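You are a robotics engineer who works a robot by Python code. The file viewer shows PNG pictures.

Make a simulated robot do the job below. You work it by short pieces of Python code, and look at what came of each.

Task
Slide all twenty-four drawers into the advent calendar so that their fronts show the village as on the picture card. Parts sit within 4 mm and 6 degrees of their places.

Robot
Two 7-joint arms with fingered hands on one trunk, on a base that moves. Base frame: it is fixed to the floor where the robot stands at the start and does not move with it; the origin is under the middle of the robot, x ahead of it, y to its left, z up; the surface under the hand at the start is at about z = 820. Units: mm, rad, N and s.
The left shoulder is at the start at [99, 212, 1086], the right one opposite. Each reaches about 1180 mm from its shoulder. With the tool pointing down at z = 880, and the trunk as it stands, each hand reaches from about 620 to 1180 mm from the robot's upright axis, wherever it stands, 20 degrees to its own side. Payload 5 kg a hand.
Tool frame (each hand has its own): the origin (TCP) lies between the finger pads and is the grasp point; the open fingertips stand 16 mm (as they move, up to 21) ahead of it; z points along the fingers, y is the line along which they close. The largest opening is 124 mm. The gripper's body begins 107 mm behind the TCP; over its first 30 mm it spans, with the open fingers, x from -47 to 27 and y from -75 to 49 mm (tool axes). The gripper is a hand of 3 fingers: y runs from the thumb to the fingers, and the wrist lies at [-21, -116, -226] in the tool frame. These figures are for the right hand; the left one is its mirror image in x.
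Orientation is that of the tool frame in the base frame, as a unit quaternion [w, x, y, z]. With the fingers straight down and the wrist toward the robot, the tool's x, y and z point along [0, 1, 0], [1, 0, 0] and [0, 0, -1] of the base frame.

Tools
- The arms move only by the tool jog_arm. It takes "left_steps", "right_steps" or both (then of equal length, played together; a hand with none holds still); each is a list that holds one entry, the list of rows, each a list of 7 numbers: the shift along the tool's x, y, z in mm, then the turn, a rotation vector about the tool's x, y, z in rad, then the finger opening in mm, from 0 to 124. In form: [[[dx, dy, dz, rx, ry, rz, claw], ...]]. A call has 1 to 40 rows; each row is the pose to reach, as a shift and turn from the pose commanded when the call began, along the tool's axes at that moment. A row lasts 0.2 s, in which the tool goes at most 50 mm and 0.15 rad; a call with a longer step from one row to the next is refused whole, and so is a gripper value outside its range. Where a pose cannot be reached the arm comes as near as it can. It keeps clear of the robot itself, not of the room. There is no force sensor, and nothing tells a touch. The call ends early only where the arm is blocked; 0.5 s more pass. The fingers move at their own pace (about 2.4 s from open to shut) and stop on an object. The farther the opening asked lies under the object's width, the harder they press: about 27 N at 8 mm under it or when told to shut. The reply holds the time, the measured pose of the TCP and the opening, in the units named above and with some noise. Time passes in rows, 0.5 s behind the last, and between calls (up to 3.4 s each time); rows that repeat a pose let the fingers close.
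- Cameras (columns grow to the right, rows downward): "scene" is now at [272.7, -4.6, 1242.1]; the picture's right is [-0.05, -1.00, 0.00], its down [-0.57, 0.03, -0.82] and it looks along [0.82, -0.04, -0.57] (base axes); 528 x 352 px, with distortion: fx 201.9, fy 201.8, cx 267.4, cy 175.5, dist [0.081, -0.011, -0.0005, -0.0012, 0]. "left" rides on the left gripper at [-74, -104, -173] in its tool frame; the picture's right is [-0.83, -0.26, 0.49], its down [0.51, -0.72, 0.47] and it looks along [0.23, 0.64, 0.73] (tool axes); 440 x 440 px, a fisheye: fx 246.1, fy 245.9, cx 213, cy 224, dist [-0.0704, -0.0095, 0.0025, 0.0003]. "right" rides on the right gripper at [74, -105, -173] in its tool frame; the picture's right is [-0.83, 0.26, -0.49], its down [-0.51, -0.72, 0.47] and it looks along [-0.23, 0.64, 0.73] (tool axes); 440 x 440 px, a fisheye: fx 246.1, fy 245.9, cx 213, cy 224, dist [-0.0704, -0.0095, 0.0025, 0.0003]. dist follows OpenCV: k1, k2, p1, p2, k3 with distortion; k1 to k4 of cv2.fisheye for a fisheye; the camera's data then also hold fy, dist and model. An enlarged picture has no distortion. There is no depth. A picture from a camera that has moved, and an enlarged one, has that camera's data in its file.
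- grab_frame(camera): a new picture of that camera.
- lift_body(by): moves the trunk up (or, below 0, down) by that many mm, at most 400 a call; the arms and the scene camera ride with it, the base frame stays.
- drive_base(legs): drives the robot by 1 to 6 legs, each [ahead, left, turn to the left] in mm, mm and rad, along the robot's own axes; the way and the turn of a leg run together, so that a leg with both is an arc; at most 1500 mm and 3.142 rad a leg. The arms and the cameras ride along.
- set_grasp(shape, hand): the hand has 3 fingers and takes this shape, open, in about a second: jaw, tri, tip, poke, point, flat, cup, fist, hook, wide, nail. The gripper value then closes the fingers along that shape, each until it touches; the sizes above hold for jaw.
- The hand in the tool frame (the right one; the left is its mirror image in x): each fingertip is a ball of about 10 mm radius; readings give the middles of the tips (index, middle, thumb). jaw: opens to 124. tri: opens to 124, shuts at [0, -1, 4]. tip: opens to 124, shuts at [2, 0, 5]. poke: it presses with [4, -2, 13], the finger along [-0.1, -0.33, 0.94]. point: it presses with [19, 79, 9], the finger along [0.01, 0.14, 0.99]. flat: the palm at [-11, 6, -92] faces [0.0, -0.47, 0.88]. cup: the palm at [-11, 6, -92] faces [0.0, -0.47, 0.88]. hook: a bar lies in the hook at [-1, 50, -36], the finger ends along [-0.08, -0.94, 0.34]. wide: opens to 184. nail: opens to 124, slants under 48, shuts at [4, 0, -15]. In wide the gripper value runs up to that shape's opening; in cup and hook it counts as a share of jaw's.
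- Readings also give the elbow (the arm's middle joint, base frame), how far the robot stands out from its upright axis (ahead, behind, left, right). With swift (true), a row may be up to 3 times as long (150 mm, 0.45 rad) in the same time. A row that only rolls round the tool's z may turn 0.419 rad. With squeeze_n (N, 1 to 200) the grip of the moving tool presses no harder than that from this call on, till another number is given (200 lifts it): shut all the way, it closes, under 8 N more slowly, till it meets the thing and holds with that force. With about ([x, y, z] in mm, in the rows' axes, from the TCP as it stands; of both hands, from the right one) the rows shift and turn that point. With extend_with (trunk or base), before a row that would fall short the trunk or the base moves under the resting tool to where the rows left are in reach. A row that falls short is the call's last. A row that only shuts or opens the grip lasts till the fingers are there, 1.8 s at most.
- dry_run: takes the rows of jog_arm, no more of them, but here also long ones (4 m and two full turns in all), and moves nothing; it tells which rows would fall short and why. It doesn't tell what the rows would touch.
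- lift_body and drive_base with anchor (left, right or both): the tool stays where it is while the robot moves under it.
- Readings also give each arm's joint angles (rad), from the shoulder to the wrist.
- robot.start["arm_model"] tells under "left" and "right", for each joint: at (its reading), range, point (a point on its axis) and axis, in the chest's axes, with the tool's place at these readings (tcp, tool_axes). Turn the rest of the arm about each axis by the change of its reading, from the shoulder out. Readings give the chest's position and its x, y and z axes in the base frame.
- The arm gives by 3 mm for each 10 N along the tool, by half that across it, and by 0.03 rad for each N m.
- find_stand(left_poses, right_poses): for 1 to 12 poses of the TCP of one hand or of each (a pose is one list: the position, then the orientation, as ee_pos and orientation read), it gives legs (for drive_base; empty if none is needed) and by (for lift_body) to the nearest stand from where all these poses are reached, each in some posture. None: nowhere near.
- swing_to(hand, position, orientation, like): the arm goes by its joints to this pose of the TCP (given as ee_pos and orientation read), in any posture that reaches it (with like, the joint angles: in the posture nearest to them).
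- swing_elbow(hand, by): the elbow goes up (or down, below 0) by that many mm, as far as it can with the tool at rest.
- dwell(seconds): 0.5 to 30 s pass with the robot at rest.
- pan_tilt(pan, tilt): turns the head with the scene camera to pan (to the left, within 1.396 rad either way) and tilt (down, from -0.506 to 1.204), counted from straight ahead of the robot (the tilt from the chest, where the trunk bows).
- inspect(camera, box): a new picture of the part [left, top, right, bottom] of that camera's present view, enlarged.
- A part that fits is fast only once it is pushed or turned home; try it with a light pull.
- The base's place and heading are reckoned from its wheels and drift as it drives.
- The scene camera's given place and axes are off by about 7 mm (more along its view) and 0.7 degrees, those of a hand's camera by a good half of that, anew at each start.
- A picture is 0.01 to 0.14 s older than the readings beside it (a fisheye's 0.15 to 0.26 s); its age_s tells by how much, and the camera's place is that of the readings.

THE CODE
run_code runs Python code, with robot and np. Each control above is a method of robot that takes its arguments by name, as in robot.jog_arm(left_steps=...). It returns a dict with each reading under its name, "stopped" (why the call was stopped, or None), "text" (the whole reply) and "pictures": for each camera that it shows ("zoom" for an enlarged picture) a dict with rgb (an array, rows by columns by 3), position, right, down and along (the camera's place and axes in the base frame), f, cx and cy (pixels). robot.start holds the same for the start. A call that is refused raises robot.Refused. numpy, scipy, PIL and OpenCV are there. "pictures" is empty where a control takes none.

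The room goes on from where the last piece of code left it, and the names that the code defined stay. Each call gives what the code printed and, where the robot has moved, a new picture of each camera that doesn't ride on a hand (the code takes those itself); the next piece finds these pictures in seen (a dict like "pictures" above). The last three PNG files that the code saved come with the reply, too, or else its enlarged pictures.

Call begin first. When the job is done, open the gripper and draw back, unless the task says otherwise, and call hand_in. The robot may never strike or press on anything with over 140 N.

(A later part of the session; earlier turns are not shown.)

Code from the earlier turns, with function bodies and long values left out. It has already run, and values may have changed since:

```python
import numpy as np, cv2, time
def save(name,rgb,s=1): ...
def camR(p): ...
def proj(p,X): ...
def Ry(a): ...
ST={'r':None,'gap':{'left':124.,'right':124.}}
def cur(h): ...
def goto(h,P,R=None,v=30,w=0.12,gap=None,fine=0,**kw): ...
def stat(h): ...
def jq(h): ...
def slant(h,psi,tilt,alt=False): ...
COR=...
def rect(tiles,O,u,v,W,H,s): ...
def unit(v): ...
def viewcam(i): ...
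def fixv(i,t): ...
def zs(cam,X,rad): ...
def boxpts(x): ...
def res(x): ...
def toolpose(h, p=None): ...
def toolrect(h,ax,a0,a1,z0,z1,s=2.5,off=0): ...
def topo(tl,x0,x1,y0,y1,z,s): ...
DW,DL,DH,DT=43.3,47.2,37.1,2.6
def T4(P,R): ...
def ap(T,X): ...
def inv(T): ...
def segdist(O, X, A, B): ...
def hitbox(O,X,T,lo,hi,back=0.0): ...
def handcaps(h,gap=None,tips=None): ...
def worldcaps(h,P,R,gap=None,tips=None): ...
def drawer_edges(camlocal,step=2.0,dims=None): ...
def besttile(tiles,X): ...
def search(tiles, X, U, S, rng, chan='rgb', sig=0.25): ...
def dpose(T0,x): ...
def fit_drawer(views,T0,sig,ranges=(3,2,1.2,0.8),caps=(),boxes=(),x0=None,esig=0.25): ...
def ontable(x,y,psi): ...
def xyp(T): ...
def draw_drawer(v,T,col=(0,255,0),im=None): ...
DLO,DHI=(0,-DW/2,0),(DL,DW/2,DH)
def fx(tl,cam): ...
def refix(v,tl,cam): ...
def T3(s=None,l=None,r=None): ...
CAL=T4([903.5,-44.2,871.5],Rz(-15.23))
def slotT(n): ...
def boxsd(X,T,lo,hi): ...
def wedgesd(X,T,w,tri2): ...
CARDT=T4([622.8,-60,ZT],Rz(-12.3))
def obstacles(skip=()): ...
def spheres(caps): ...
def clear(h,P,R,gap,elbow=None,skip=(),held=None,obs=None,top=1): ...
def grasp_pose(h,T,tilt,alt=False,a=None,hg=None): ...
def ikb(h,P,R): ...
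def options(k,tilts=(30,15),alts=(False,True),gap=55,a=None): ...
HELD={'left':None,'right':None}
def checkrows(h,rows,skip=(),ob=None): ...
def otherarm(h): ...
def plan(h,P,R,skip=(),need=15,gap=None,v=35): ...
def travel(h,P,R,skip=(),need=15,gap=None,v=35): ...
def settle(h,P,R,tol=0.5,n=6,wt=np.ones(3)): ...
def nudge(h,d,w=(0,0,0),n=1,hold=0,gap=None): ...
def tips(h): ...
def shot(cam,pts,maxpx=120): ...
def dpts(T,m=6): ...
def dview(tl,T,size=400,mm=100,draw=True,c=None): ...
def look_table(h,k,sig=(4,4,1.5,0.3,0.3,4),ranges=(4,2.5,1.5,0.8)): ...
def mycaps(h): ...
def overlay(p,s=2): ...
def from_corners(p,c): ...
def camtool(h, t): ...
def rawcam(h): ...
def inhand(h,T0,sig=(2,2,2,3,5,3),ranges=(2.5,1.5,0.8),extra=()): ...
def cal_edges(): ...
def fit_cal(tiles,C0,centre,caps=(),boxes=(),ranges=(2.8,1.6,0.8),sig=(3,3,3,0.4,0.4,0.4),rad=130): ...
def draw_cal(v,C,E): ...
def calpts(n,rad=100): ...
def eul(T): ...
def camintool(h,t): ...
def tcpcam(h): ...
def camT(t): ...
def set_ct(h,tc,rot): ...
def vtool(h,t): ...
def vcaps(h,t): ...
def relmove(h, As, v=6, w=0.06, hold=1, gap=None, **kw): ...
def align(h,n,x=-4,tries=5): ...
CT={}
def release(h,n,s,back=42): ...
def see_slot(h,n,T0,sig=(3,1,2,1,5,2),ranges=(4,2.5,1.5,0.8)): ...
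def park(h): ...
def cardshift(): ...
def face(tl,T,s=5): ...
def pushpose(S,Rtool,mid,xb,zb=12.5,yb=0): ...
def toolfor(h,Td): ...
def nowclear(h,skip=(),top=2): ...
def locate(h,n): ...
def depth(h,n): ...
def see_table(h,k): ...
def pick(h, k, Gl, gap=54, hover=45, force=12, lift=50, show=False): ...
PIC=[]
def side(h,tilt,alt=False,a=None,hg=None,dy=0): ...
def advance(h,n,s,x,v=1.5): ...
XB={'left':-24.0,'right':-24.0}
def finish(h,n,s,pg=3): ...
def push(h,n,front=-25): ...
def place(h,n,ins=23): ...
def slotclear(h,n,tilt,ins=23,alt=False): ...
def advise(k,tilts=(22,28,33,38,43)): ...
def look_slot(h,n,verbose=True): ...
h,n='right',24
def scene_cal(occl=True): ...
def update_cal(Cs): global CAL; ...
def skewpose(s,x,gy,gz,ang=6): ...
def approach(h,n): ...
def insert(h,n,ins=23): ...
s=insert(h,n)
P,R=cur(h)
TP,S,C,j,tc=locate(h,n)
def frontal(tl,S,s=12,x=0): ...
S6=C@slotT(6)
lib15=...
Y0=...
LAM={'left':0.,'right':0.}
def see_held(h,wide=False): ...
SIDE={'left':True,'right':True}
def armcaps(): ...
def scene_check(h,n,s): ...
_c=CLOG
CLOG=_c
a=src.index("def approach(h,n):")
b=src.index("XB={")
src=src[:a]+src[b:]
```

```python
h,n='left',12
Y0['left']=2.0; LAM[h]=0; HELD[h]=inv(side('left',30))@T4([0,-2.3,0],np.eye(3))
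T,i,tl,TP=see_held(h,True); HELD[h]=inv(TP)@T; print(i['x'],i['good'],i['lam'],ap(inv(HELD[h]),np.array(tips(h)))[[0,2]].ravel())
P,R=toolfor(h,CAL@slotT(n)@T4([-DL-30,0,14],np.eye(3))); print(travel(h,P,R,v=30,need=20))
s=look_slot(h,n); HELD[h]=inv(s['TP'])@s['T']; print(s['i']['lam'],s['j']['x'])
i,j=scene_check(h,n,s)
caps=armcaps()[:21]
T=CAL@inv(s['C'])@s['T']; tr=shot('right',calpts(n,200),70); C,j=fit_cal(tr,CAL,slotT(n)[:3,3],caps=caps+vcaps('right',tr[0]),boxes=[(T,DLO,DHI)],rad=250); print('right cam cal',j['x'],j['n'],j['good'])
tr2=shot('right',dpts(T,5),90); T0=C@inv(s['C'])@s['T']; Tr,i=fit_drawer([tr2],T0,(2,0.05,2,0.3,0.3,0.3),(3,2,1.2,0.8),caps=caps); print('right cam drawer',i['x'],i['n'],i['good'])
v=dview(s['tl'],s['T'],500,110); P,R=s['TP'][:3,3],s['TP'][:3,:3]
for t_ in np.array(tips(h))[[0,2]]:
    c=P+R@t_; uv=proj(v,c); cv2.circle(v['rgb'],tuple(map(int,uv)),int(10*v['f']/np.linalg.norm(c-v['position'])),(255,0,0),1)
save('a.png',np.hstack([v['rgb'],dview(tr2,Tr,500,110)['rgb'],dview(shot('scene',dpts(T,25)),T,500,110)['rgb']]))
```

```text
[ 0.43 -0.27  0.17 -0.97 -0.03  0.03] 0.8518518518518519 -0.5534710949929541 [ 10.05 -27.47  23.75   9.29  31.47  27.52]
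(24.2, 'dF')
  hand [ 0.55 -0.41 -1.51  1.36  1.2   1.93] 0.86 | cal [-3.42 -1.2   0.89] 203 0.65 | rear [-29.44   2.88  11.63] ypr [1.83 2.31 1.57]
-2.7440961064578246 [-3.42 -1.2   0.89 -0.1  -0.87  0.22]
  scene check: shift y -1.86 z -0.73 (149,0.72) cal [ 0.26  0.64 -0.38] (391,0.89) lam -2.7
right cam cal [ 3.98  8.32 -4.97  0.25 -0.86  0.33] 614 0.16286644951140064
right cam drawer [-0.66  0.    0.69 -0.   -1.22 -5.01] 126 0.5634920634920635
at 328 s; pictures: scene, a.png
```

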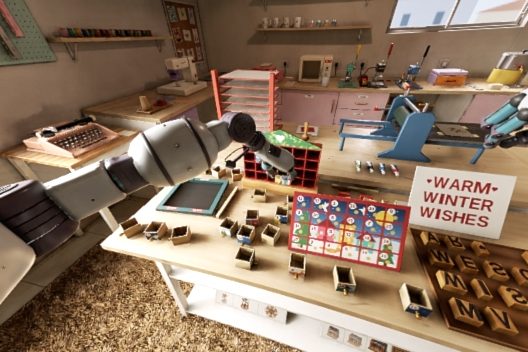

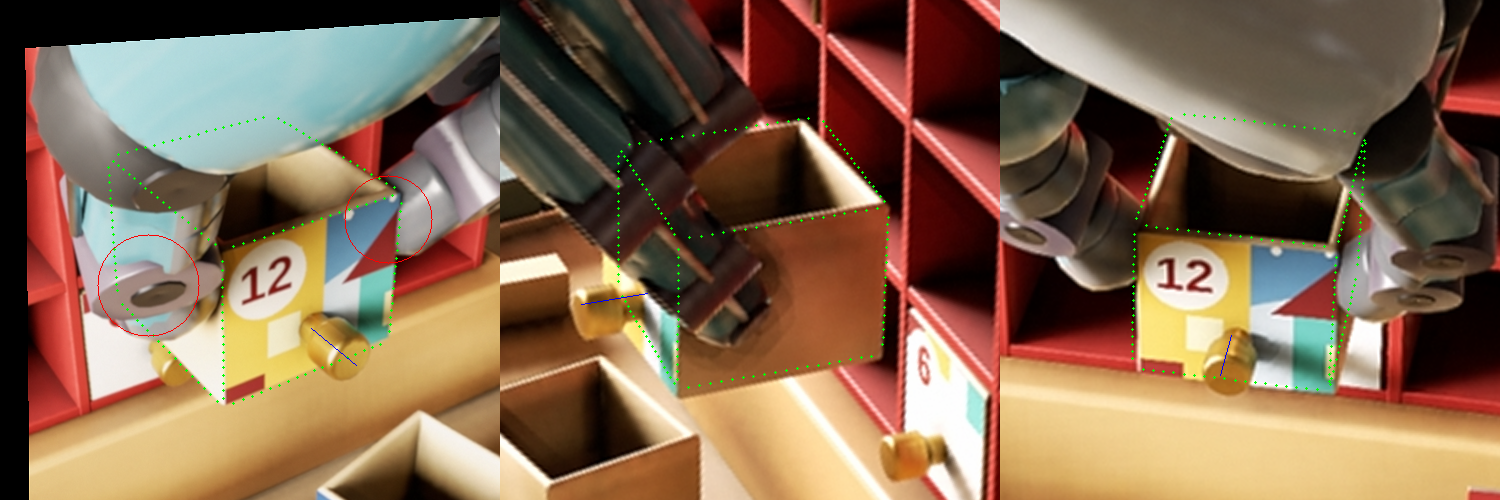

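```python
src=open('lib11.py').read()
src=src.replace("rad=130):","rad=130,coarse=9):").replace("    E=E[k]\n    for rng in ranges:","""    E=E[k]
    if coarse and len(E)>20:
        Ec=E[E[:,7]+E[:,8]>0]; Xc=ap(C0,Ec[:,:3]+Ec[:,6:9]*WT/2); Sd=Ec[:,6:9]@C0[:3,:3].T; g=np.arange(-coarse,coarse+0.1,0.75); D=np.array([[0,a,b] for a in g for b in g]); sc=np.zeros(len(D)); bt=besttile(tiles,Xc)
        for ti,t in enumerate(tiles):
            m=bt==ti
            if not m.any(): continue
            im=t['rgb'].astype(np.float32); f=im[...,0]-0.8*np.maximum(np.abs(im[...,1]-0.3*im[...,0]),np.abs(im[...,2]-0.3*im[...,0])); vals=[]
            for o in(0,-3.0,3.0):
                uv=proj(t,(Xc[m]+o*Sd[m])[None]+(D@C0[:3,:3].T)[:,None]).astype(np.float32); vals.append(cv2.remap(f,uv[...,0],uv[...,1],cv2.INTER_LINEAR,borderMode=cv2.BORDER_REPLICATE))
            sc+=(np.clip(vals[0]-vals[1],-30,60)+np.clip(vals[0]-vals[2],-30,60)).sum(1)
        d=D[sc.argmax()]; vd=C0[:3,:3].T@unit(ap(C0,centre)-O); x[:3]=d-vd*(d@vd)
    for rng in ranges:""").replace("ranges=(2.8,1.6,0.8),sig=(3,3,3,0.4,0.4,0.4)","ranges=(2.0,1.5,1.0,0.8),sig=(3,3,3,0.4,0.4,0.4)")
a=src.index("def look_slot"); src=src[:a]; open('lib11.py','w').write(src); exec(src)
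s=look_slot(h,n); print(s['i']['lam'],s['j']['x']); i,j=scene_check(h,n,s)
caps=armcaps()[:21]
T=CAL@inv(s['C'])@s['T']; C,j=fit_cal(tr,CAL,slotT(n)[:3,3],caps=caps+vcaps('right',tr[0]),boxes=[(T,DLO,DHI)],rad=250,coarse=14); print('right cam cal',j['x'],j['n'],j['good'])
# joint fit of the drawer in the calendar's frame
def tocal(tl,C):
    A=CAL@inv(C); out=[]
    for t in tl:
        q=dict(t); q['position']=ap(A,t['position']); q['right'],q['down'],q['along']=(A[:3,:3]@camR(t)).T; out.append(q)
    return out
sc2=shot('scene',calpts(n,200),90); Cs,js=fit_cal(sc2,CAL,slotT(n)[:3,3],caps=armcaps(),boxes=[(T,DLO,DHI)],sig=(1.5,3,3,0.2,0.2,0.2),rad=250); print('scene',js['x'],js['good'])
sc=tocal(shot('scene',dpts(T,5),90),Cs); tr3=tocal(tr2,C); tl3=tocal(s['tl'],s['C'])
for name,vs in(('scene+right',[sc,tr3]),('scene+left',[sc,tl3]),('right+left',[tr3,tl3]),('all',[sc,tr3,tl3])):
    Tj,i=fit_drawer(vs,T,(3,3,3,2,2,2),(3,2,1.2,0.8),caps=caps[:16]); print(name,i['x'],i['n'],round(i['good'],2),'tips',ap(inv(Tj)@CAL@inv(s['C'])@s['TP'],np.array(tips(h)))[[0,2]].ravel())
v=dview(s['tl']+shot(h,calpts(n,105),200),s['T'],600,200); draw_cal(v,s['C'],s['j']['E'])
save('a.png',np.hstack([v['rgb'],dview(tr3,Tj,600,110)['rgb']]))
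```

```text
hand [ 0.11 -0.14 -0.09  0.04  0.05 -0.07] 0.82 | cal [-3.54 -1.47  0.85] 203 0.67 | rear [-29.42   3.07  11.73] ypr [1.84 2.44 1.62]
-3.002031845455503 [-3.54 -1.47  0.85 -0.11 -0.94  0.13]
  scene check: shift y -1.96 z -1.03 (150,0.72) cal [ 0.38  0.56 -0.47] (391,0.90) lam -3.0
right cam cal [-4.55  0.85  0.13  0.11  0.11  0.01] 614 0.8908794788273615
scene [ 0.59  0.62 -0.33  0.08 -0.43 -0.12] 0.9053708439897699
scene+right [ 2.29 -2.15 -1.68 -2.52 -1.67 -1.29] 268 0.72 tips [  8.54 -26.02  25.39   8.41  32.84  30.3 ]
scene+left [ 2.13 -1.57 -2.05 -0.9  -0.67  0.23] 221 0.68 tips [  7.89 -26.    26.21   9.25  32.96  29.46]
right+left [ 2.4  -1.88 -1.69 -1.86 -0.6  -0.55] 212 0.83 tips [  7.96 -26.01  25.41   8.52  32.9   29.65]
all [ 2.43 -1.84 -1.88 -2.4  -1.31 -0.38] 349 0.7 tips [  7.94 -26.08  25.54   8.72  32.79  30.32]
at 328 s; pictures: scene, a.png
```

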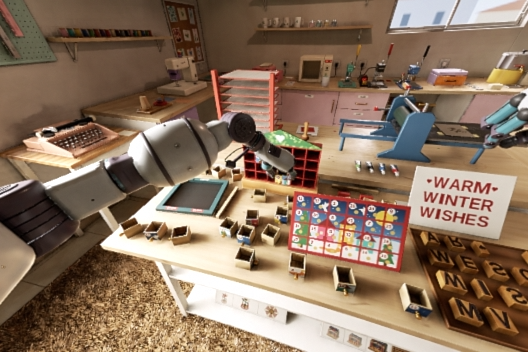

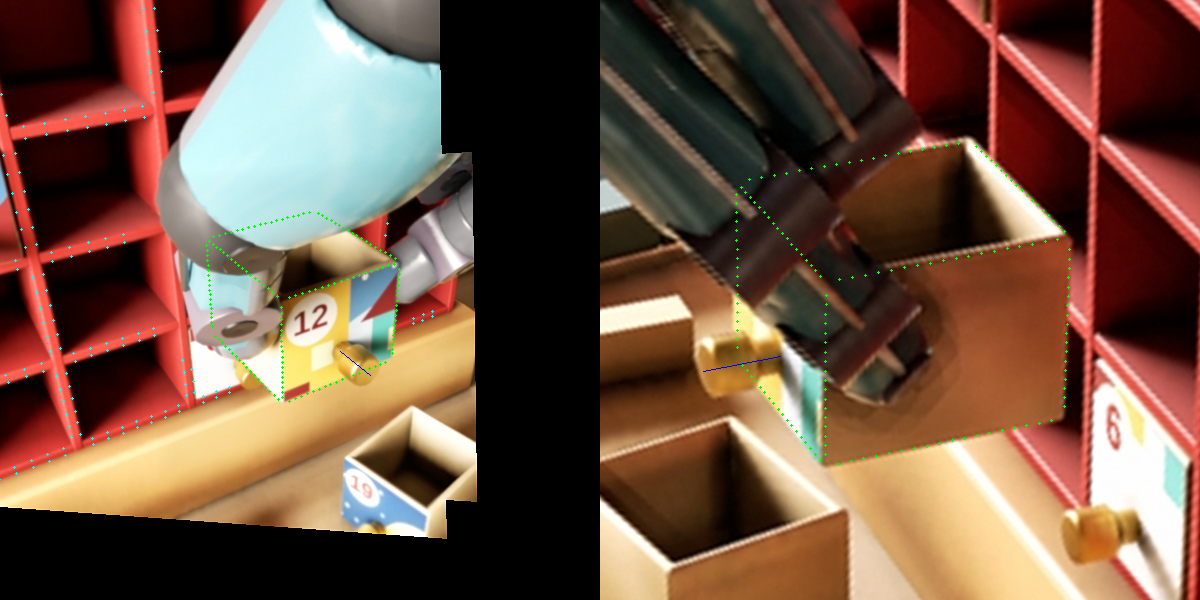

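```python
Tj,i=fit_drawer([sc,tr3,tl3],Tj,(3,3,3,2,2,2),(1.5,1.0,0.8,0.8),caps=caps[:16]); print(i['x'],i['good'],eul(inv(CAL)@Tj))
for vs in(sc,tr3,tl3):
    T1,i1=fit_drawer([vs],Tj,(3,3,3,3,3,3),(1.5,1.0,0.8,0.8),caps=caps[:16]); print(i1['x'],i1['good'])
save('a.png',np.hstack([dview(vs,Tj,600,75)['rgb'] for vs in(sc,tr3,tl3)]))
```

```text
[ 0.   -0.   -0.   -0.02  0.01 -0.01] 0.7028571428571428 [ 1.44  1.14 -0.81]
[-4.98 -0.78  3.27  1.22  0.08  0.11] 0.7832167832167832
[-2.17 -4.61  2.61 -0.48 -0.33 -0.83] 0.8484848484848485
[-0.2   0.24  0.17  2.03  1.13  0.47] 0.9090909090909091
at 328 s; pictures: a.png
```

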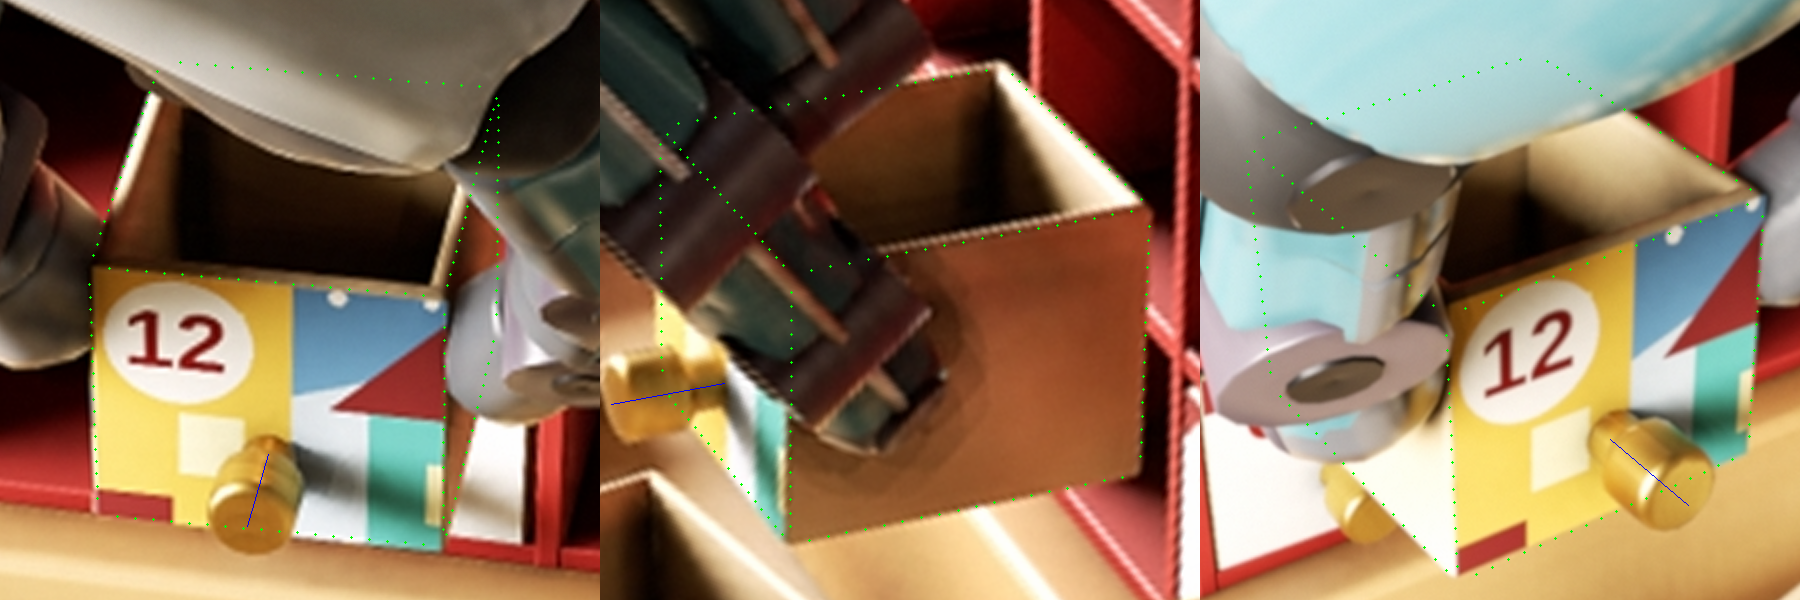

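```python
TPo=s['TP']; dview_=unit(ap(s['T'],[5,0,20])-s['tl'][0]['position'])
COR['left'][2]-=3.0; set_ct('left',[-1.6,44.5,210.9],[1.5,0.4,0]); CT['left']=CT['left']@T4([0,1.9,0],np.eye(3)); Y0['left']=0.
print(inv(CT['left'])[:3,3])
Tin=inv(TPo)@s['C']@inv(CAL)@Tj; HELD[h]=T4(-TPo[:3,:3].T@dview_*3-[0,1.9,0],np.eye(3))@Tin; LAM[h]=0.
s=look_slot(h,n); HELD[h]=inv(s['TP'])@s['T']; print(s['i']['lam'],ap(inv(HELD[h]),np.array(tips(h)))[[0,2]].ravel())
P,R=toolfor(h,CAL@slotT(n)@skewpose(-1,-20,2,3)); goto(h,P,R,v=6,w=0.05); relmove(h,T4(R.T@CAL[:3,0]*6,np.eye(3)),v=3)
s=insert(h,n); finish(h,n,s); save('a.png',np.hstack(PIC))
```

```text
[ -76.61 -104.97 -172.37]
  hand [-0.03  0.96  0.14  1.29  0.95  0.48] 0.75 | cal [-4.62  0.38  2.21] 212 0.72 | rear [-26.97   1.01   9.47] ypr [1.69 1.95 0.41]
1.3243102561705462 [  8.71 -29.48  24.8    9.9   29.48  28.3 ]
  hand [-0.04 -0.    0.23  0.45  0.27 -0.03] 0.92 lam 1.2 cal [-4.34  1.13  2.62] 226 0.62 corner err [-5.73 -1.18 -1.81] ypr [ 5.62 -4.94  0.6 ]
  scene check: shift y 0.21 z -0.82 (89,0.79) cal [ 0.22  0.42 -0.14] (350,0.89) lam 1.2
  hand [-0.13  0.07  0.06 -0.03  0.04 -0.04] 0.90 lam 1.4 cal [-3.93  1.5   1.76] 232 0.62 corner err [ 0.4  -0.74  0.45] ypr [ 5.31 -4.89  0.54]
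  entered? corner [  7.44 -21.51   0.38] far corner [ 0.02 21.11 37.52] ypr [ 5.74 -4.8   0.23] slip [-0.19  0.11 -0.19 -0.26  0.24  0.36] 0.91 cal [-3.57  0.45  2.57]
  hand [ 0.09 -0.24 -0.33  0.14  0.24  0.12] 0.92 | cal [-3.87  0.44  2.37] 219 0.60 | rear [ 6.74 -0.49  0.43] ypr [0.85 0.55 0.43]
  hand [-0.14 -0.   -0.29  0.06  0.8  -0.02] 0.92 | cal [-6.36  1.24  2.04] 219 0.60 | rear [24.4  -0.09 -0.16] ypr [0.88 0.91 0.48]
  depth of 12: front [-4.79 -0.64  0.01] yaw 2.4 score 54/86 cal [-4.32  2.59  2.03] 0.60
  depth of 12: front [-1.56  0.64  0.02] yaw -1.4 score 43/81 cal [-4.96  0.41  3.03] 0.69
  depth of 12: front [-0.91  0.56  0.  ] yaw -0.3 score 50/82 cal [-4.71  2.36  3.55] 0.73
  DONE 12 -0.9 xb -17.637799870535854 clear (10.5, 'cal') tips [-2.6  7.3  5.7  1.8 -7.8  3.8]
at 379 s; pictures: scene, a.png
```

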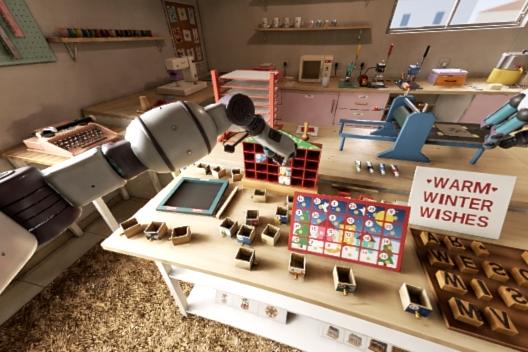

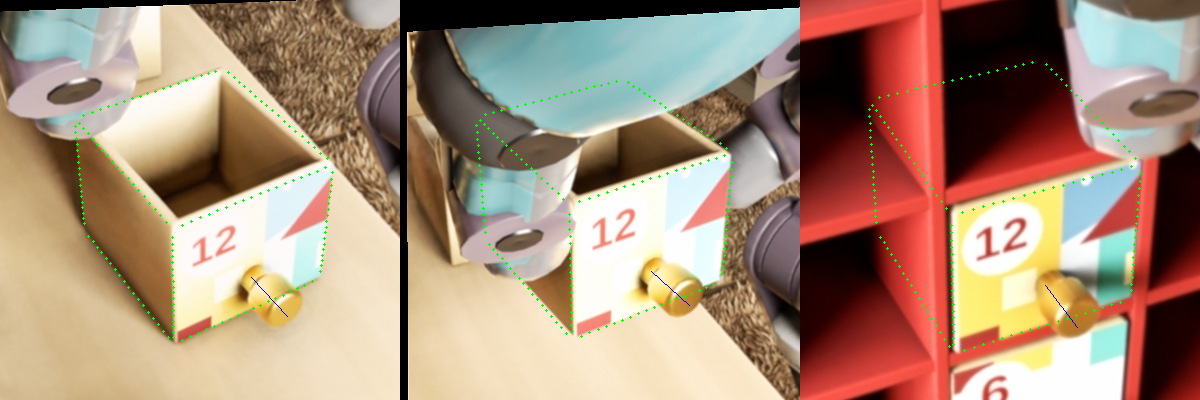

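```python
XB['left']=-19.8
OFF={'left':np.array([-4.2,1.0,2.2]),'right':np.array([1.0,0.5,0.])}
def CALH(h): return CAL@T4(OFF[h],np.eye(3))
src=open('lib14.py').read().replace("toolfor(h,CAL@slotT(n)@skewpose","toolfor(h,CALH(h)@slotT(n)@skewpose"); open('lib14.py','w').write(src); _c=CLOG; exec(src); CLOG=_c
src=open('lib12.py').read().replace("C,j=fit_cal(tc,CAL,cen","C,j=fit_cal(tc,CALH(h),cen").replace("if j['good']<0.6:\n        for d","if False:\n        for d"); a=src.index("def see_held"); b=src.index("def look_slot"); src=src[:a]+src[b:]; a=src.index("def align"); src=src[:a]; open('lib12.py','w').write(src); exec(src)
src=open('lib13.py').read().replace("C,j=fit_cal(tc,CAL,cen","C,j=fit_cal(tc,CALH(h),cen").replace("if j['good']<0.6:\n        for d","if False:\n        for d").replace("XB={'left':-23.5,'right':-23.5}","XB={'left':-19.8,'right':-23.0}").replace("if front>-1.3: break","if front>-1.9: break").replace("xb+=min(-front+0.3,4)","xb+=min(-front-0.4,4)"); open('lib13.py','w').write(src); exec(src)
def scene_cal(update=True):
    global CAL
    caps=armcaps(); sc=shot('scene',calpts(8,400),75); C,j=fit_cal(sc,CAL,[0,0,88],caps=caps,sig=(1.5,3,3,0.15,0.15,0.5),rad=400); print('  scene cal',j['x'],j['n'],round(j['good'],2),xyp(C)); return C,sc,j
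advise('C',(28,33,38))
pick('left','C',side('left',30)); C,sc,j=scene_cal(); save('a.png',np.hstack(PIC))
```

```text
C 10 left [(28, 0.31, (16.3, 'dB'), (9.7, 'plinth')), (33, 0.3, (13.5, 'dB'), (9.6, 'plinth')), (38, 0.28, (10.7, 'dB'), (9.5, 'plinth'))]
C 10 right [(28, 0.2, (16.0, 'dB'), (9.7, 'plinth')), (33, 0.16, (12.6, 'dB'), (8.3, 'card')), (38, 0.1, (9.2, 'dB'), (0.7, 'card'))]
  travel (40.5, 'dC')
  table C: [-5.62  2.87  0.79  0.21 -0.04  1.1 ] 202 0.78
  clear at grasp [(9.6, 'dB'), (15.9, 'table')]
  lifted: gap 41.3 40.7 fit [-0.19  0.78 -0.83  0.33  0.94 -1.61] 0.85 ypr [-78.67   1.11   0.49] tips [  9.52 -28.94  26.5    7.68  28.94  29.06]
  scene cal [ 0.43  0.66 -0.31  0.1  -0.37 -0.15] 745 0.85 [907.09 -43.56 -16.05]
at 393 s; pictures: scene, a.png
```

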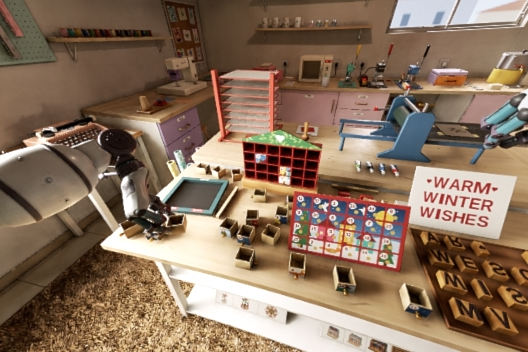

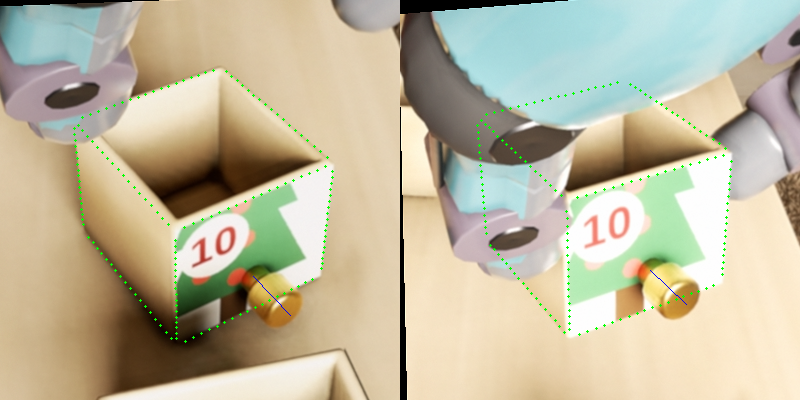

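```python
src=open('lib13.py').read().replace("    DR[k]=ontable(*xyp(T)); c=clear(h,A[:3,3]","    if np.linalg.norm(i['x'][:2])>9: DR[k]=ontable(*xyp(T))\n    A2=DR[k]@Gl; c=clear(h,A2[:3,3]").replace("tl=shot(h,dpts(DR[k],8),140); TP=vtool(h,tl[0]); bx=[(DR[j],DLO,DHI) for j in DR if j!=k]\n    T,i=fit_drawer([tl],DR[k],(4,4,1.5,0.3,0.3,4),(4,2.5,1.5,0.8),caps=vcaps(h,tl[0]),boxes=bx)","tl=shot(h,dpts(DR[k],10),140); TP=vtool(h,tl[0]); bx=[(DR[j],DLO,DHI) for j in DR if j!=k]; xo=np.r_[DR[k][:3,:3].T@TP[:3,:3]@TOFF[h],0,0,0]\n    T,i=fit_drawer([tl],DR[k],(4,4,2,0.3,0.3,4),(4,2.5,1.5,0.8),caps=vcaps(h,tl[0]),boxes=bx,x0=xo)").replace("x0=[d[0],d[1],0,0,0,0]","x0=xo+[d[0],d[1],0,0,0,0]")
open('lib13.py','w').write(src); _p=list(PIC); exec(src); PIC[:]=_p
TOFF={'left':slant('left',0,30).T@[-4.8,1.8,1.5],'right':np.zeros(3)}
place('left',10)
```

```text
travel (1.3, 'card')
  hand [-0.    0.06 -0.3   0.36  0.69 -0.11] 0.89 lam 0.2 cal [ 1.55 -1.11 -0.73] 123 0.86 corner err [-9.22  0.19  1.1 ] ypr [ 5.73 -3.56  0.86]
  scene check: shift y -1.82 z -1.36 (84,0.48) cal [ 0.29  0.59 -0.92] (92,0.96) lam 0.2
  hand [ 0.    0.02 -0.13  0.1   0.16 -0.01] 0.90 lam 0.3 cal [-0.35  0.63 -1.97] 119 0.77 corner err [ 0.47  0.37 -0.3 ] ypr [ 5.83 -6.1   0.24]
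  entered? corner [  7.36 -20.68   0.59] far corner [-1.53 21.5  37.91] ypr [ 7.25 -5.36  0.52] slip [-0.18  0.73 -0.35  0.39  0.71  1.39] 0.87 cal [ 0.03  0.29 -0.35]
  hand [-0.19  0.04 -0.57  0.13  1.45  0.33] 0.89 | cal [-0.73  0.34 -0.48] 99 0.85 | rear [ 6.96 -0.01  0.23] ypr [0.38 1.   0.15]
  hand [-0.01 -0.04 -0.43 -0.08  0.98 -0.45] 0.89 | cal [ 0.28 -1.58  0.35] 92 0.89 | rear [23.24 -0.37 -0.82] ypr [0.1  2.   0.06]
  depth of 10: front [-1.86  0.27  1.22] yaw -0.3 score 56/74 cal [-0.28  0.68 -1.06] 0.80
  DONE 10 -1.9 xb -19.8 clear (10.8, 'plinth') tips [-3.6  7.1  6.2  0.3 -7.8  4.3]
at 425 s; pictures: scene, a.png
```

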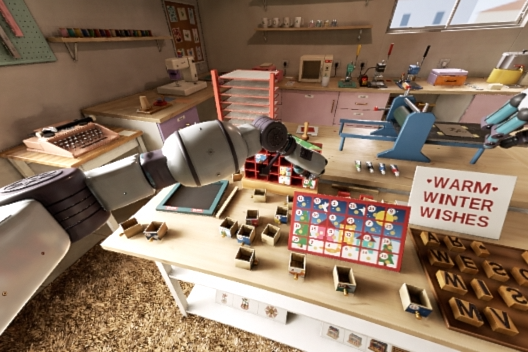

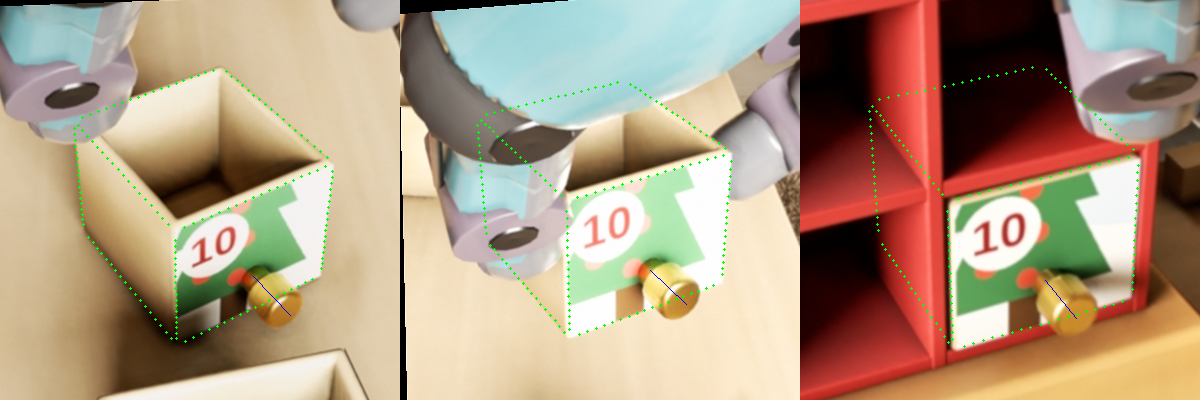

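```python
src=open('lib13.py').read()
src=src.replace("    for A,g in As:\n        q,e,mg,pts=ikb(h,A[:3,3],R); out.append(clear(h,A[:3,3],R,g,","    sg=1 if h=='right' else -1; As+=[(S@skewpose(sg,x,2,z)@Gl,43) for x,z in((-24,14),(-16,2),(5,1))]\n    for A,g in As:\n        R=A[:3,:3]; q,e,mg,pts=ikb(h,A[:3,3],R); out.append(clear(h,A[:3,3],R,g,")
src=src.replace("    sc,T,i=best; L=inv(S)@T; print","    sc,T,i=best; d=unit(ap(T,[0,0,18])-tl[0]['position']); T=T4(-d*(inv(S)@T)[2,3]/d[2],np.eye(3))@T; L=inv(S)@T; print")
open('lib13.py','w').write(src); exec(src)
src=open('lib14.py').read().replace("skewpose(s,-30,2,16)","skewpose(s,-24,2,14)").replace("skewpose(s,-18,2,3)","skewpose(s,-16,2,3)"); open('lib14.py','w').write(src); _c=CLOG; exec(src); CLOG=_c
src=open('lib10.py').read().replace("best=None\n    Rn=","best=None\n    if c1<minend: print('END TOO CLOSE',clear(h,P,R,gg,obs=ob,held=HELD[h])); raise Stop()\n    Rn=").replace("def plan(h,P,R,skip=(),need=15,gap=None,v=35):","def plan(h,P,R,skip=(),need=15,gap=None,v=35,minend=7):").replace("HELD={'left':None,'right':None}","if 'HELD' not in globals(): HELD={'left':None,'right':None}").replace("return worldcaps(h,P,R,tips=tips(h))\n","return worldcaps(h,P,R,tips=tips(h))[:-4]\n"); open('lib10.py','w').write(src); exec(src)
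advise('P',(25,30,35))
pick('left','P',side('left',28)); print('card',cardshift()); save('a.png',np.hstack(PIC))
```

```text
P 4 left [(25, 0.3, (44.3, 'dQ'), (0.5, 'knob12')), (30, 0.26, (44.2, 'dQ'), (2.0, 'knob12')), (35, 0.23, (43.7, 'dQ'), (2.9, 'knob6'))]
P 4 right [(25, 0.12, (43.3, 'dQ'), (-4.5, 'knob12')), (30, 0.09, (43.4, 'dQ'), (-2.8, 'knob12')), (35, 0.06, (43.4, 'dQ'), (-1.1, 'knob12'))]
  travel (33.4, 'card')
  table P: [-4.44  1.88  1.98 -0.65 -0.04  0.59] 193 0.76
  clear at grasp [(15.6, 'table'), (43.9, 'dQ')]
  lifted: gap 39.3 39.3 fit [-1.    0.88  1.14  0.76  0.27  0.76] 0.88 ypr [-10.98   0.35   0.37] tips [  6.57 -29.01  25.76   8.32  29.01  28.47]
card [(0.0, -0.5, 0.75), (0.0, -0.5, 0.99)]
at 440 s; pictures: scene, a.png
```

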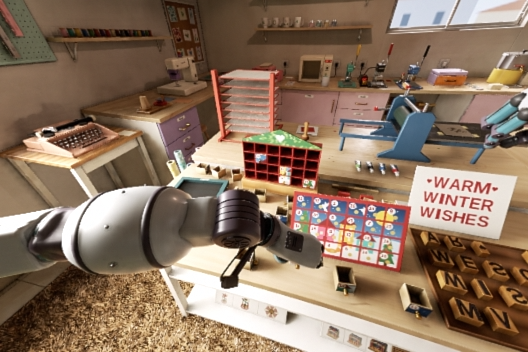

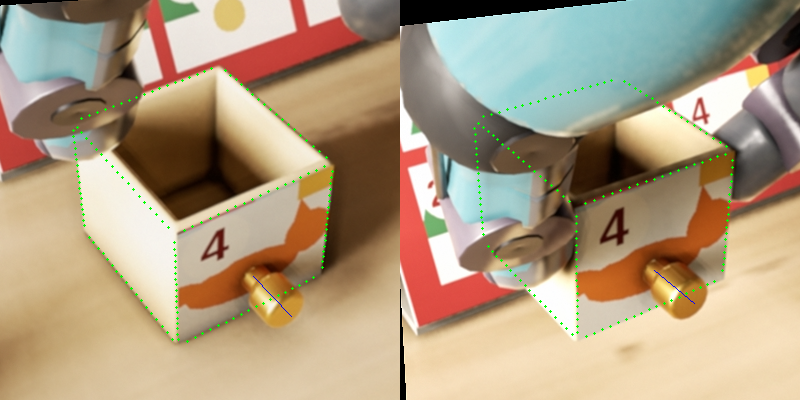

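```python
def best_ins(h,n):
    for ins in(24,23,22,21,20,19):
        P,R=toolfor(h,CAL@slotT(n)@T4([ins-DL,0,1.2],np.eye(3))); c=clear(h,P,R,49)
        if c[0]>=2.5: break
    print('  ins',ins,c); return ins
def place(h,n):
    ins=best_ins(h,n); approach(h,n); s=insert(h,n,ins); finish(h,n,s); save('a.png',np.hstack(PIC))
place('left',4)
```

```text
ins 22 (3.0, 'knob12')
  travel (20.4, 'card')
  hand [ 0.03 -0.28 -1.23  0.56  1.87  0.38] 0.81 lam 1.8 cal [-0.69 -0.44  0.02] 155 0.61 corner err [-8.04 -0.22 -1.77] ypr [ 6.17 -2.56  1.33]
  scene check: shift y 1.03 z -1.55 (94,0.74) cal [ 0.86  0.6  -0.08] (396,0.92) lam 1.8
  hand [ 0.48 -0.35  0.23  0.53 -0.32 -0.75] 0.84 lam 1.8 cal [ 1.15 -1.15 -1.16] 147 0.67 corner err [ 0.2  -0.7   1.21] ypr [ 5.43 -6.17  0.22]
  hand [-0.04  0.09 -0.04  0.05  0.09 -0.05] 0.85 lam 2.0 cal [-0.46 -1.05  0.03] 150 0.66 corner err [-0.77 -0.84 -0.28] ypr [ 5.5  -6.01  0.36]
  entered? corner [  4.34 -21.55   1.78] far corner [-3.78 21.37 38.44] ypr [ 5.12 -6.62 -0.26] slip [-1.19  0.43  0.22 -0.89 -1.36  0.11] 0.87 cal [ 0.51  0.28 -1.37]
DID NOT ENTER
Traceback (most recent call last):
  File "code64", line 9, in <module>
    place('left',4)
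    ~~~~~^^^^^^^^^^
  File "code64", line 8, in place
    ins=best_ins(h,n); approach(h,n); s=insert(h,n,ins); finish(h,n,s); save('a.png',np.hstack(PIC))
                                        ~~~~~~^^^^^^^^^
Stop
at 455 s; pictures: scene, a.png
```

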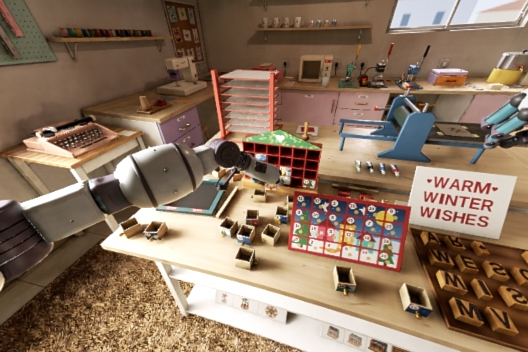

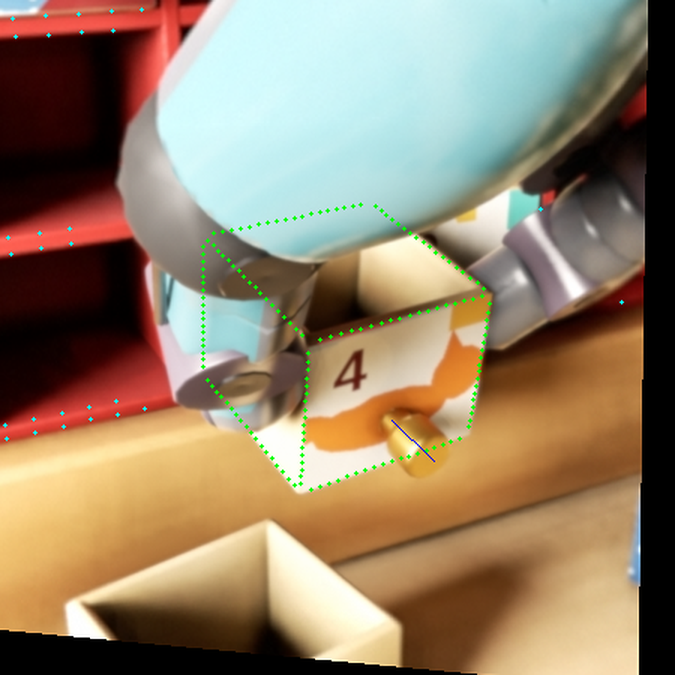

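```python
src=open('lib14.py').read()
a=src.index("    relmove(h,[mv(at(2.2,2,2))"); b=src.index("    HELD[h]=inv(s['TP'])@s['T']; mv=lambda L:inv(s['TP'])@s['S']@L@inv(HELD[h]); I=")
src=src[:a]+'''    dz=ZB[h]; c0=np.mean([ap(inv(CAL)@C,slotT(n)[:3,3])[0] for C in Cs])
    relmove(h,[mv(at(2.4,2,2+dz)),mv(at(3.4,0.7,0.7+dz)),mv(at(7.5,1.0,1.0+dz))],v=1.6,hold=1); kp=-4
    for it in range(3):
        s=look_slot(h,n,False); k=ap(s['L'],K); top=ap(s['L'],[DL,-sg*DW/2,DH]); dc=ap(inv(CAL)@s['C'],slotT(n)[:3,3])[0]-c0
        print(f"  entered? corner {k} far corner {top} ypr {eul(s['L'])} slip {s['i']['x']} {s['i']['good']:.2f} cal moved {dc:.1f}")
        if k[0]>=5.5: break
        if k[0]<2.5 or k[0]-kp<1.0 or dc>3 or it==2: print('DID NOT ENTER'); save('a.png',s['v']['rgb'],1.5); relmove(h,T4(s['TP'][:3,:3].T@(-9*s['S'][:3,0]),np.eye(3)),v=2); raise Stop()
        kp=k[0]; relmove(h,T4(s['TP'][:3,:3].T@s['S'][:3,:3]@[3,sg*-0.2,0.5],np.eye(3)),v=1.5,hold=1)
'''+src[b:]
src=src.replace("tgt=np.array([-4,sg*20.85,2.0])","tgt=np.array([-4,sg*20.85,2.0+ZB[h]])").replace("Lt=skewpose(sg,-4,2,2)","Lt=skewpose(sg,-4,2,2+ZB[h])")
open('lib14.py','w').write(src); _c=CLOG; exec(src); CLOG=_c; ZB={'left':0.5,'right':0.2}
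h,n='left',4
s=insert(h,n,22); finish(h,n,s); save('a.png',np.hstack(PIC))
```

```text
hand [-0.53  0.35 -0.38 -1.12  0.04  0.9 ] 0.85 lam 2.4 cal [ 0.85 -0.26 -0.78] 145 0.70 corner err [ 3.23 -0.34 -1.1 ] ypr [ 6.34 -6.16 -0.96]
  scene check: shift y 0.77 z -0.83 (49,0.76) cal [0.51 0.34 0.36] (417,0.90) lam 2.4
  hand [ 0.49 -0.36  0.04  0.52 -0.03 -0.55] 0.84 lam 1.8 cal [-0.36 -0.82 -0.85] 148 0.65 corner err [-0.79 -0.26  0.34] ypr [ 5.8  -6.1  -0.36]
  entered? corner [  5.92 -21.35   2.24] far corner [-3.17 21.72 38.48] ypr [ 5.21 -8.08 -0.65] slip [-0.45  0.24  0.7  -0.3  -1.94 -0.29] 0.88 cal moved -0.6
  hand [ 0.24  0.33 -0.43  0.32 -0.19 -0.39] 0.77 | cal [ 6.18 -1.19 -0.27] 127 0.66 | rear [ 1.81 -0.47  1.21] ypr [-0.03 -0.66  0.46]
NOT IN
Traceback (most recent call last):
  File "code65", line 16, in <module>
    s=insert(h,n,22); finish(h,n,s); save('a.png',np.hstack(PIC))
Stop
at 462 s; pictures: scene, a.png
```

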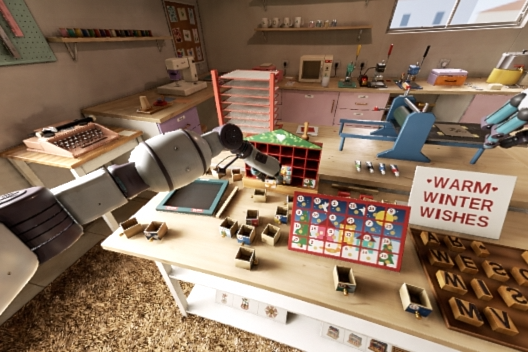

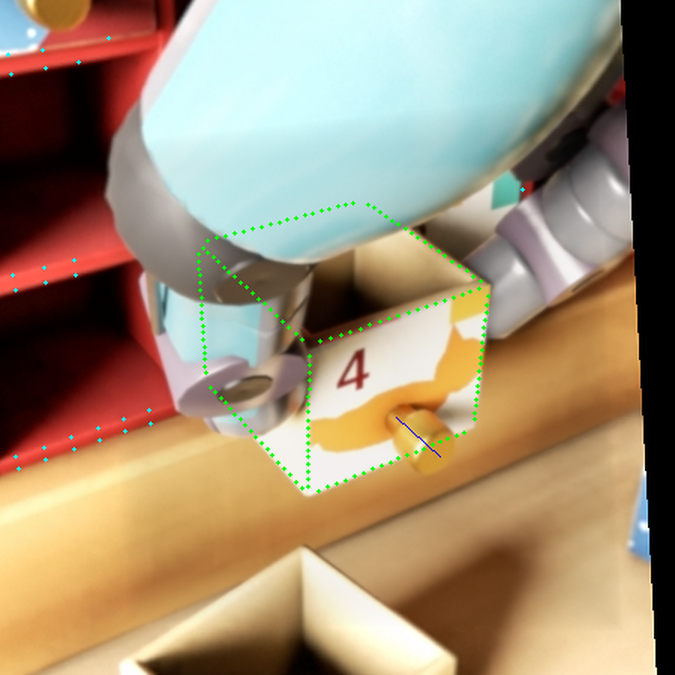

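```python
relmove(h,T4(cur(h)[1].T@(-10*CAL[:3,0]),np.eye(3)),v=2.5,hold=2); robot.dwell(seconds=0.5)
CAL=CAL@T4([5,0,0],np.eye(3)); C,sc,j=scene_cal(); update_cal([C]); C,sc,j=scene_cal(); update_cal([C]); print(xyp(CAL))
lib16 = r'''
def tocal(tl,C):
    A=CAL@inv(C); out=[]
    for t in tl:
        q=dict(t); q['position']=ap(A,t['position']); q['right'],q['down'],q['along']=(A[:3,:3]@camR(t)).T; out.append(q)
    return out
def other(h): return 'left' if h=='right' else 'right'
def multi(h,n,s,inside=False,show=None):
    # joint fit of the held drawer from its own camera, the head camera and the other hand's, each tied to the grid
    A=CAL@inv(s['C']); T=A@s['T']; TP=A@s['TP']; o=other(h); cen=slotT(n)[:3,3]+[0,0,20]
    hc=worldcaps(h,TP[:3,3],TP[:3,:3],tips=tips(h)); w=ap(TP,[-21*(1 if h=='right' else -1),-116,-226]); e=np.array(ST['r'][h+'_elbow']); arm=hc+[(w+unit(e-w)*90,e,82)]
    V={'own':(tocal(s['tl'],s['C']),hc[:-4])}; txt=''
    for cam in('scene',o):
        tc=shot(cam,calpts(n,150),100)
        if not tc: continue
        oc=vcaps(o,tc[0]) if cam==o else []
        C,j=fit_cal(tc,CAL,cen,caps=arm+oc,boxes=[(T,DLO,DHI)],rad=150,coarse=12 if cam==o else 5,sig=(3,3,3,0.2,0.2,0.2))
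        txt+=f" {cam} cal {j['n']} {j['good']:.2f};"
        if j['good']>0.5 and j['n']>40:
            td=shot(cam,ap(C@inv(CAL),dpts(T,5)),90)
            if td: V[cam]=(tocal(td,C),arm+oc)
    bx=[(CAL,(0.5,-150,0),(60,150,180))] if inside else []
    bx+=[(CARDT@T4([0,0,0],Ry(27.8)),(0,-312,0),(3,0,192))]
    Tj,i=fit_drawer([v[0] for v in V.values()],T,(3,3,3,2,2,2),(2.8,1.8,1.1,0.8),caps=[v[1] for v in V.values()],boxes=bx,perview=True)
    txt+=' pts '+str(i['nv'])+f" good {i['good']:.2f} vs own {i['x']}"
    s=dict(s); s['Town']=s['T']; s['T']=inv(A)@Tj; s['L']=inv(s['S'])@s['T']; s['txt']=txt; s['V']=V; s['Tj']=Tj; s['ij']=i
    return s
def mview(s,size=450,mm=90): return np.hstack([dview(v[0],s['Tj'],size,mm)['rgb'] for v in s['V'].values()])
'''
open('lib16.py','w').write(lib16); exec(lib16)
src=open('lib8.py').read().replace("x0=None,esig=0.25):","x0=None,esig=0.25,perview=False):").replace("        for tiles in views:\n","        nv=[]\n        for vi,tiles in enumerate(views):\n").replace("in list(caps)+[","in list(caps[vi] if perview else caps)+[").replace("            E=E[k]; X=X[k]\n","            E=E[k]; X=X[k]; nv.append(len(X))\n").replace("dict(x=x,n=len(E),","dict(x=x,nv=nv,n=len(E),")
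open('lib8.py','w').write(src); exec(src)
s=look_slot(h,n); s=multi(h,n,s); print(s['txt']); print('rear',ap(s['L'],[DL,0,0]),eul(s['L']))
for k_,(tl_,cp) in s['V'].items():
    T1,i1=fit_drawer([tl_],s['Tj'],(0.3,0.3,0.3,3,3,3),(1.5,1.0,0.8,0.8),caps=cp); print(k_,i1['x'],i1['good'])
save('a.png',mview(s,600,80))
```

```text
scene cal [ 2.38 -0.12 -0.44  0.07 -0.29 -0.42] 465 0.85 [913.43 -46.23 -16.33]
  scene cal [ 0.    0.   -0.43  0.07 -0.3  -0.01] 466 0.85 [913.44 -46.23 -16.34]
[912.97 -46.21 -16.34]
  hand [ 1.42 -0.46 -0.59  1.2   0.43 -1.32] 0.80 | cal [-1.61  0.19 -0.75] 147 0.65 | rear [-6.11 -0.29  1.22] ypr [-0.72 -0.04  1.46]
 scene cal 245 0.88; right cal 419 0.86; pts [100, 130, 121] good 0.68 vs own [-0.51  0.41  0.97 -2.39 -1.57 -0.59]
rear [-6.14 -0.92  2.85] [-1.32 -1.61 -0.92]
own [-0.26  0.03 -0.52  2.7   2.09  0.43] 0.7884615384615384
scene [-0.37 -0.03 -0.03  1.07  0.5   0.05] 0.7272727272727273
right [ 0.24 -0.23  0.02 -0.57  0.21 -0.6 ] 0.7622950819672131
at 465 s; pictures: scene, a.png
```

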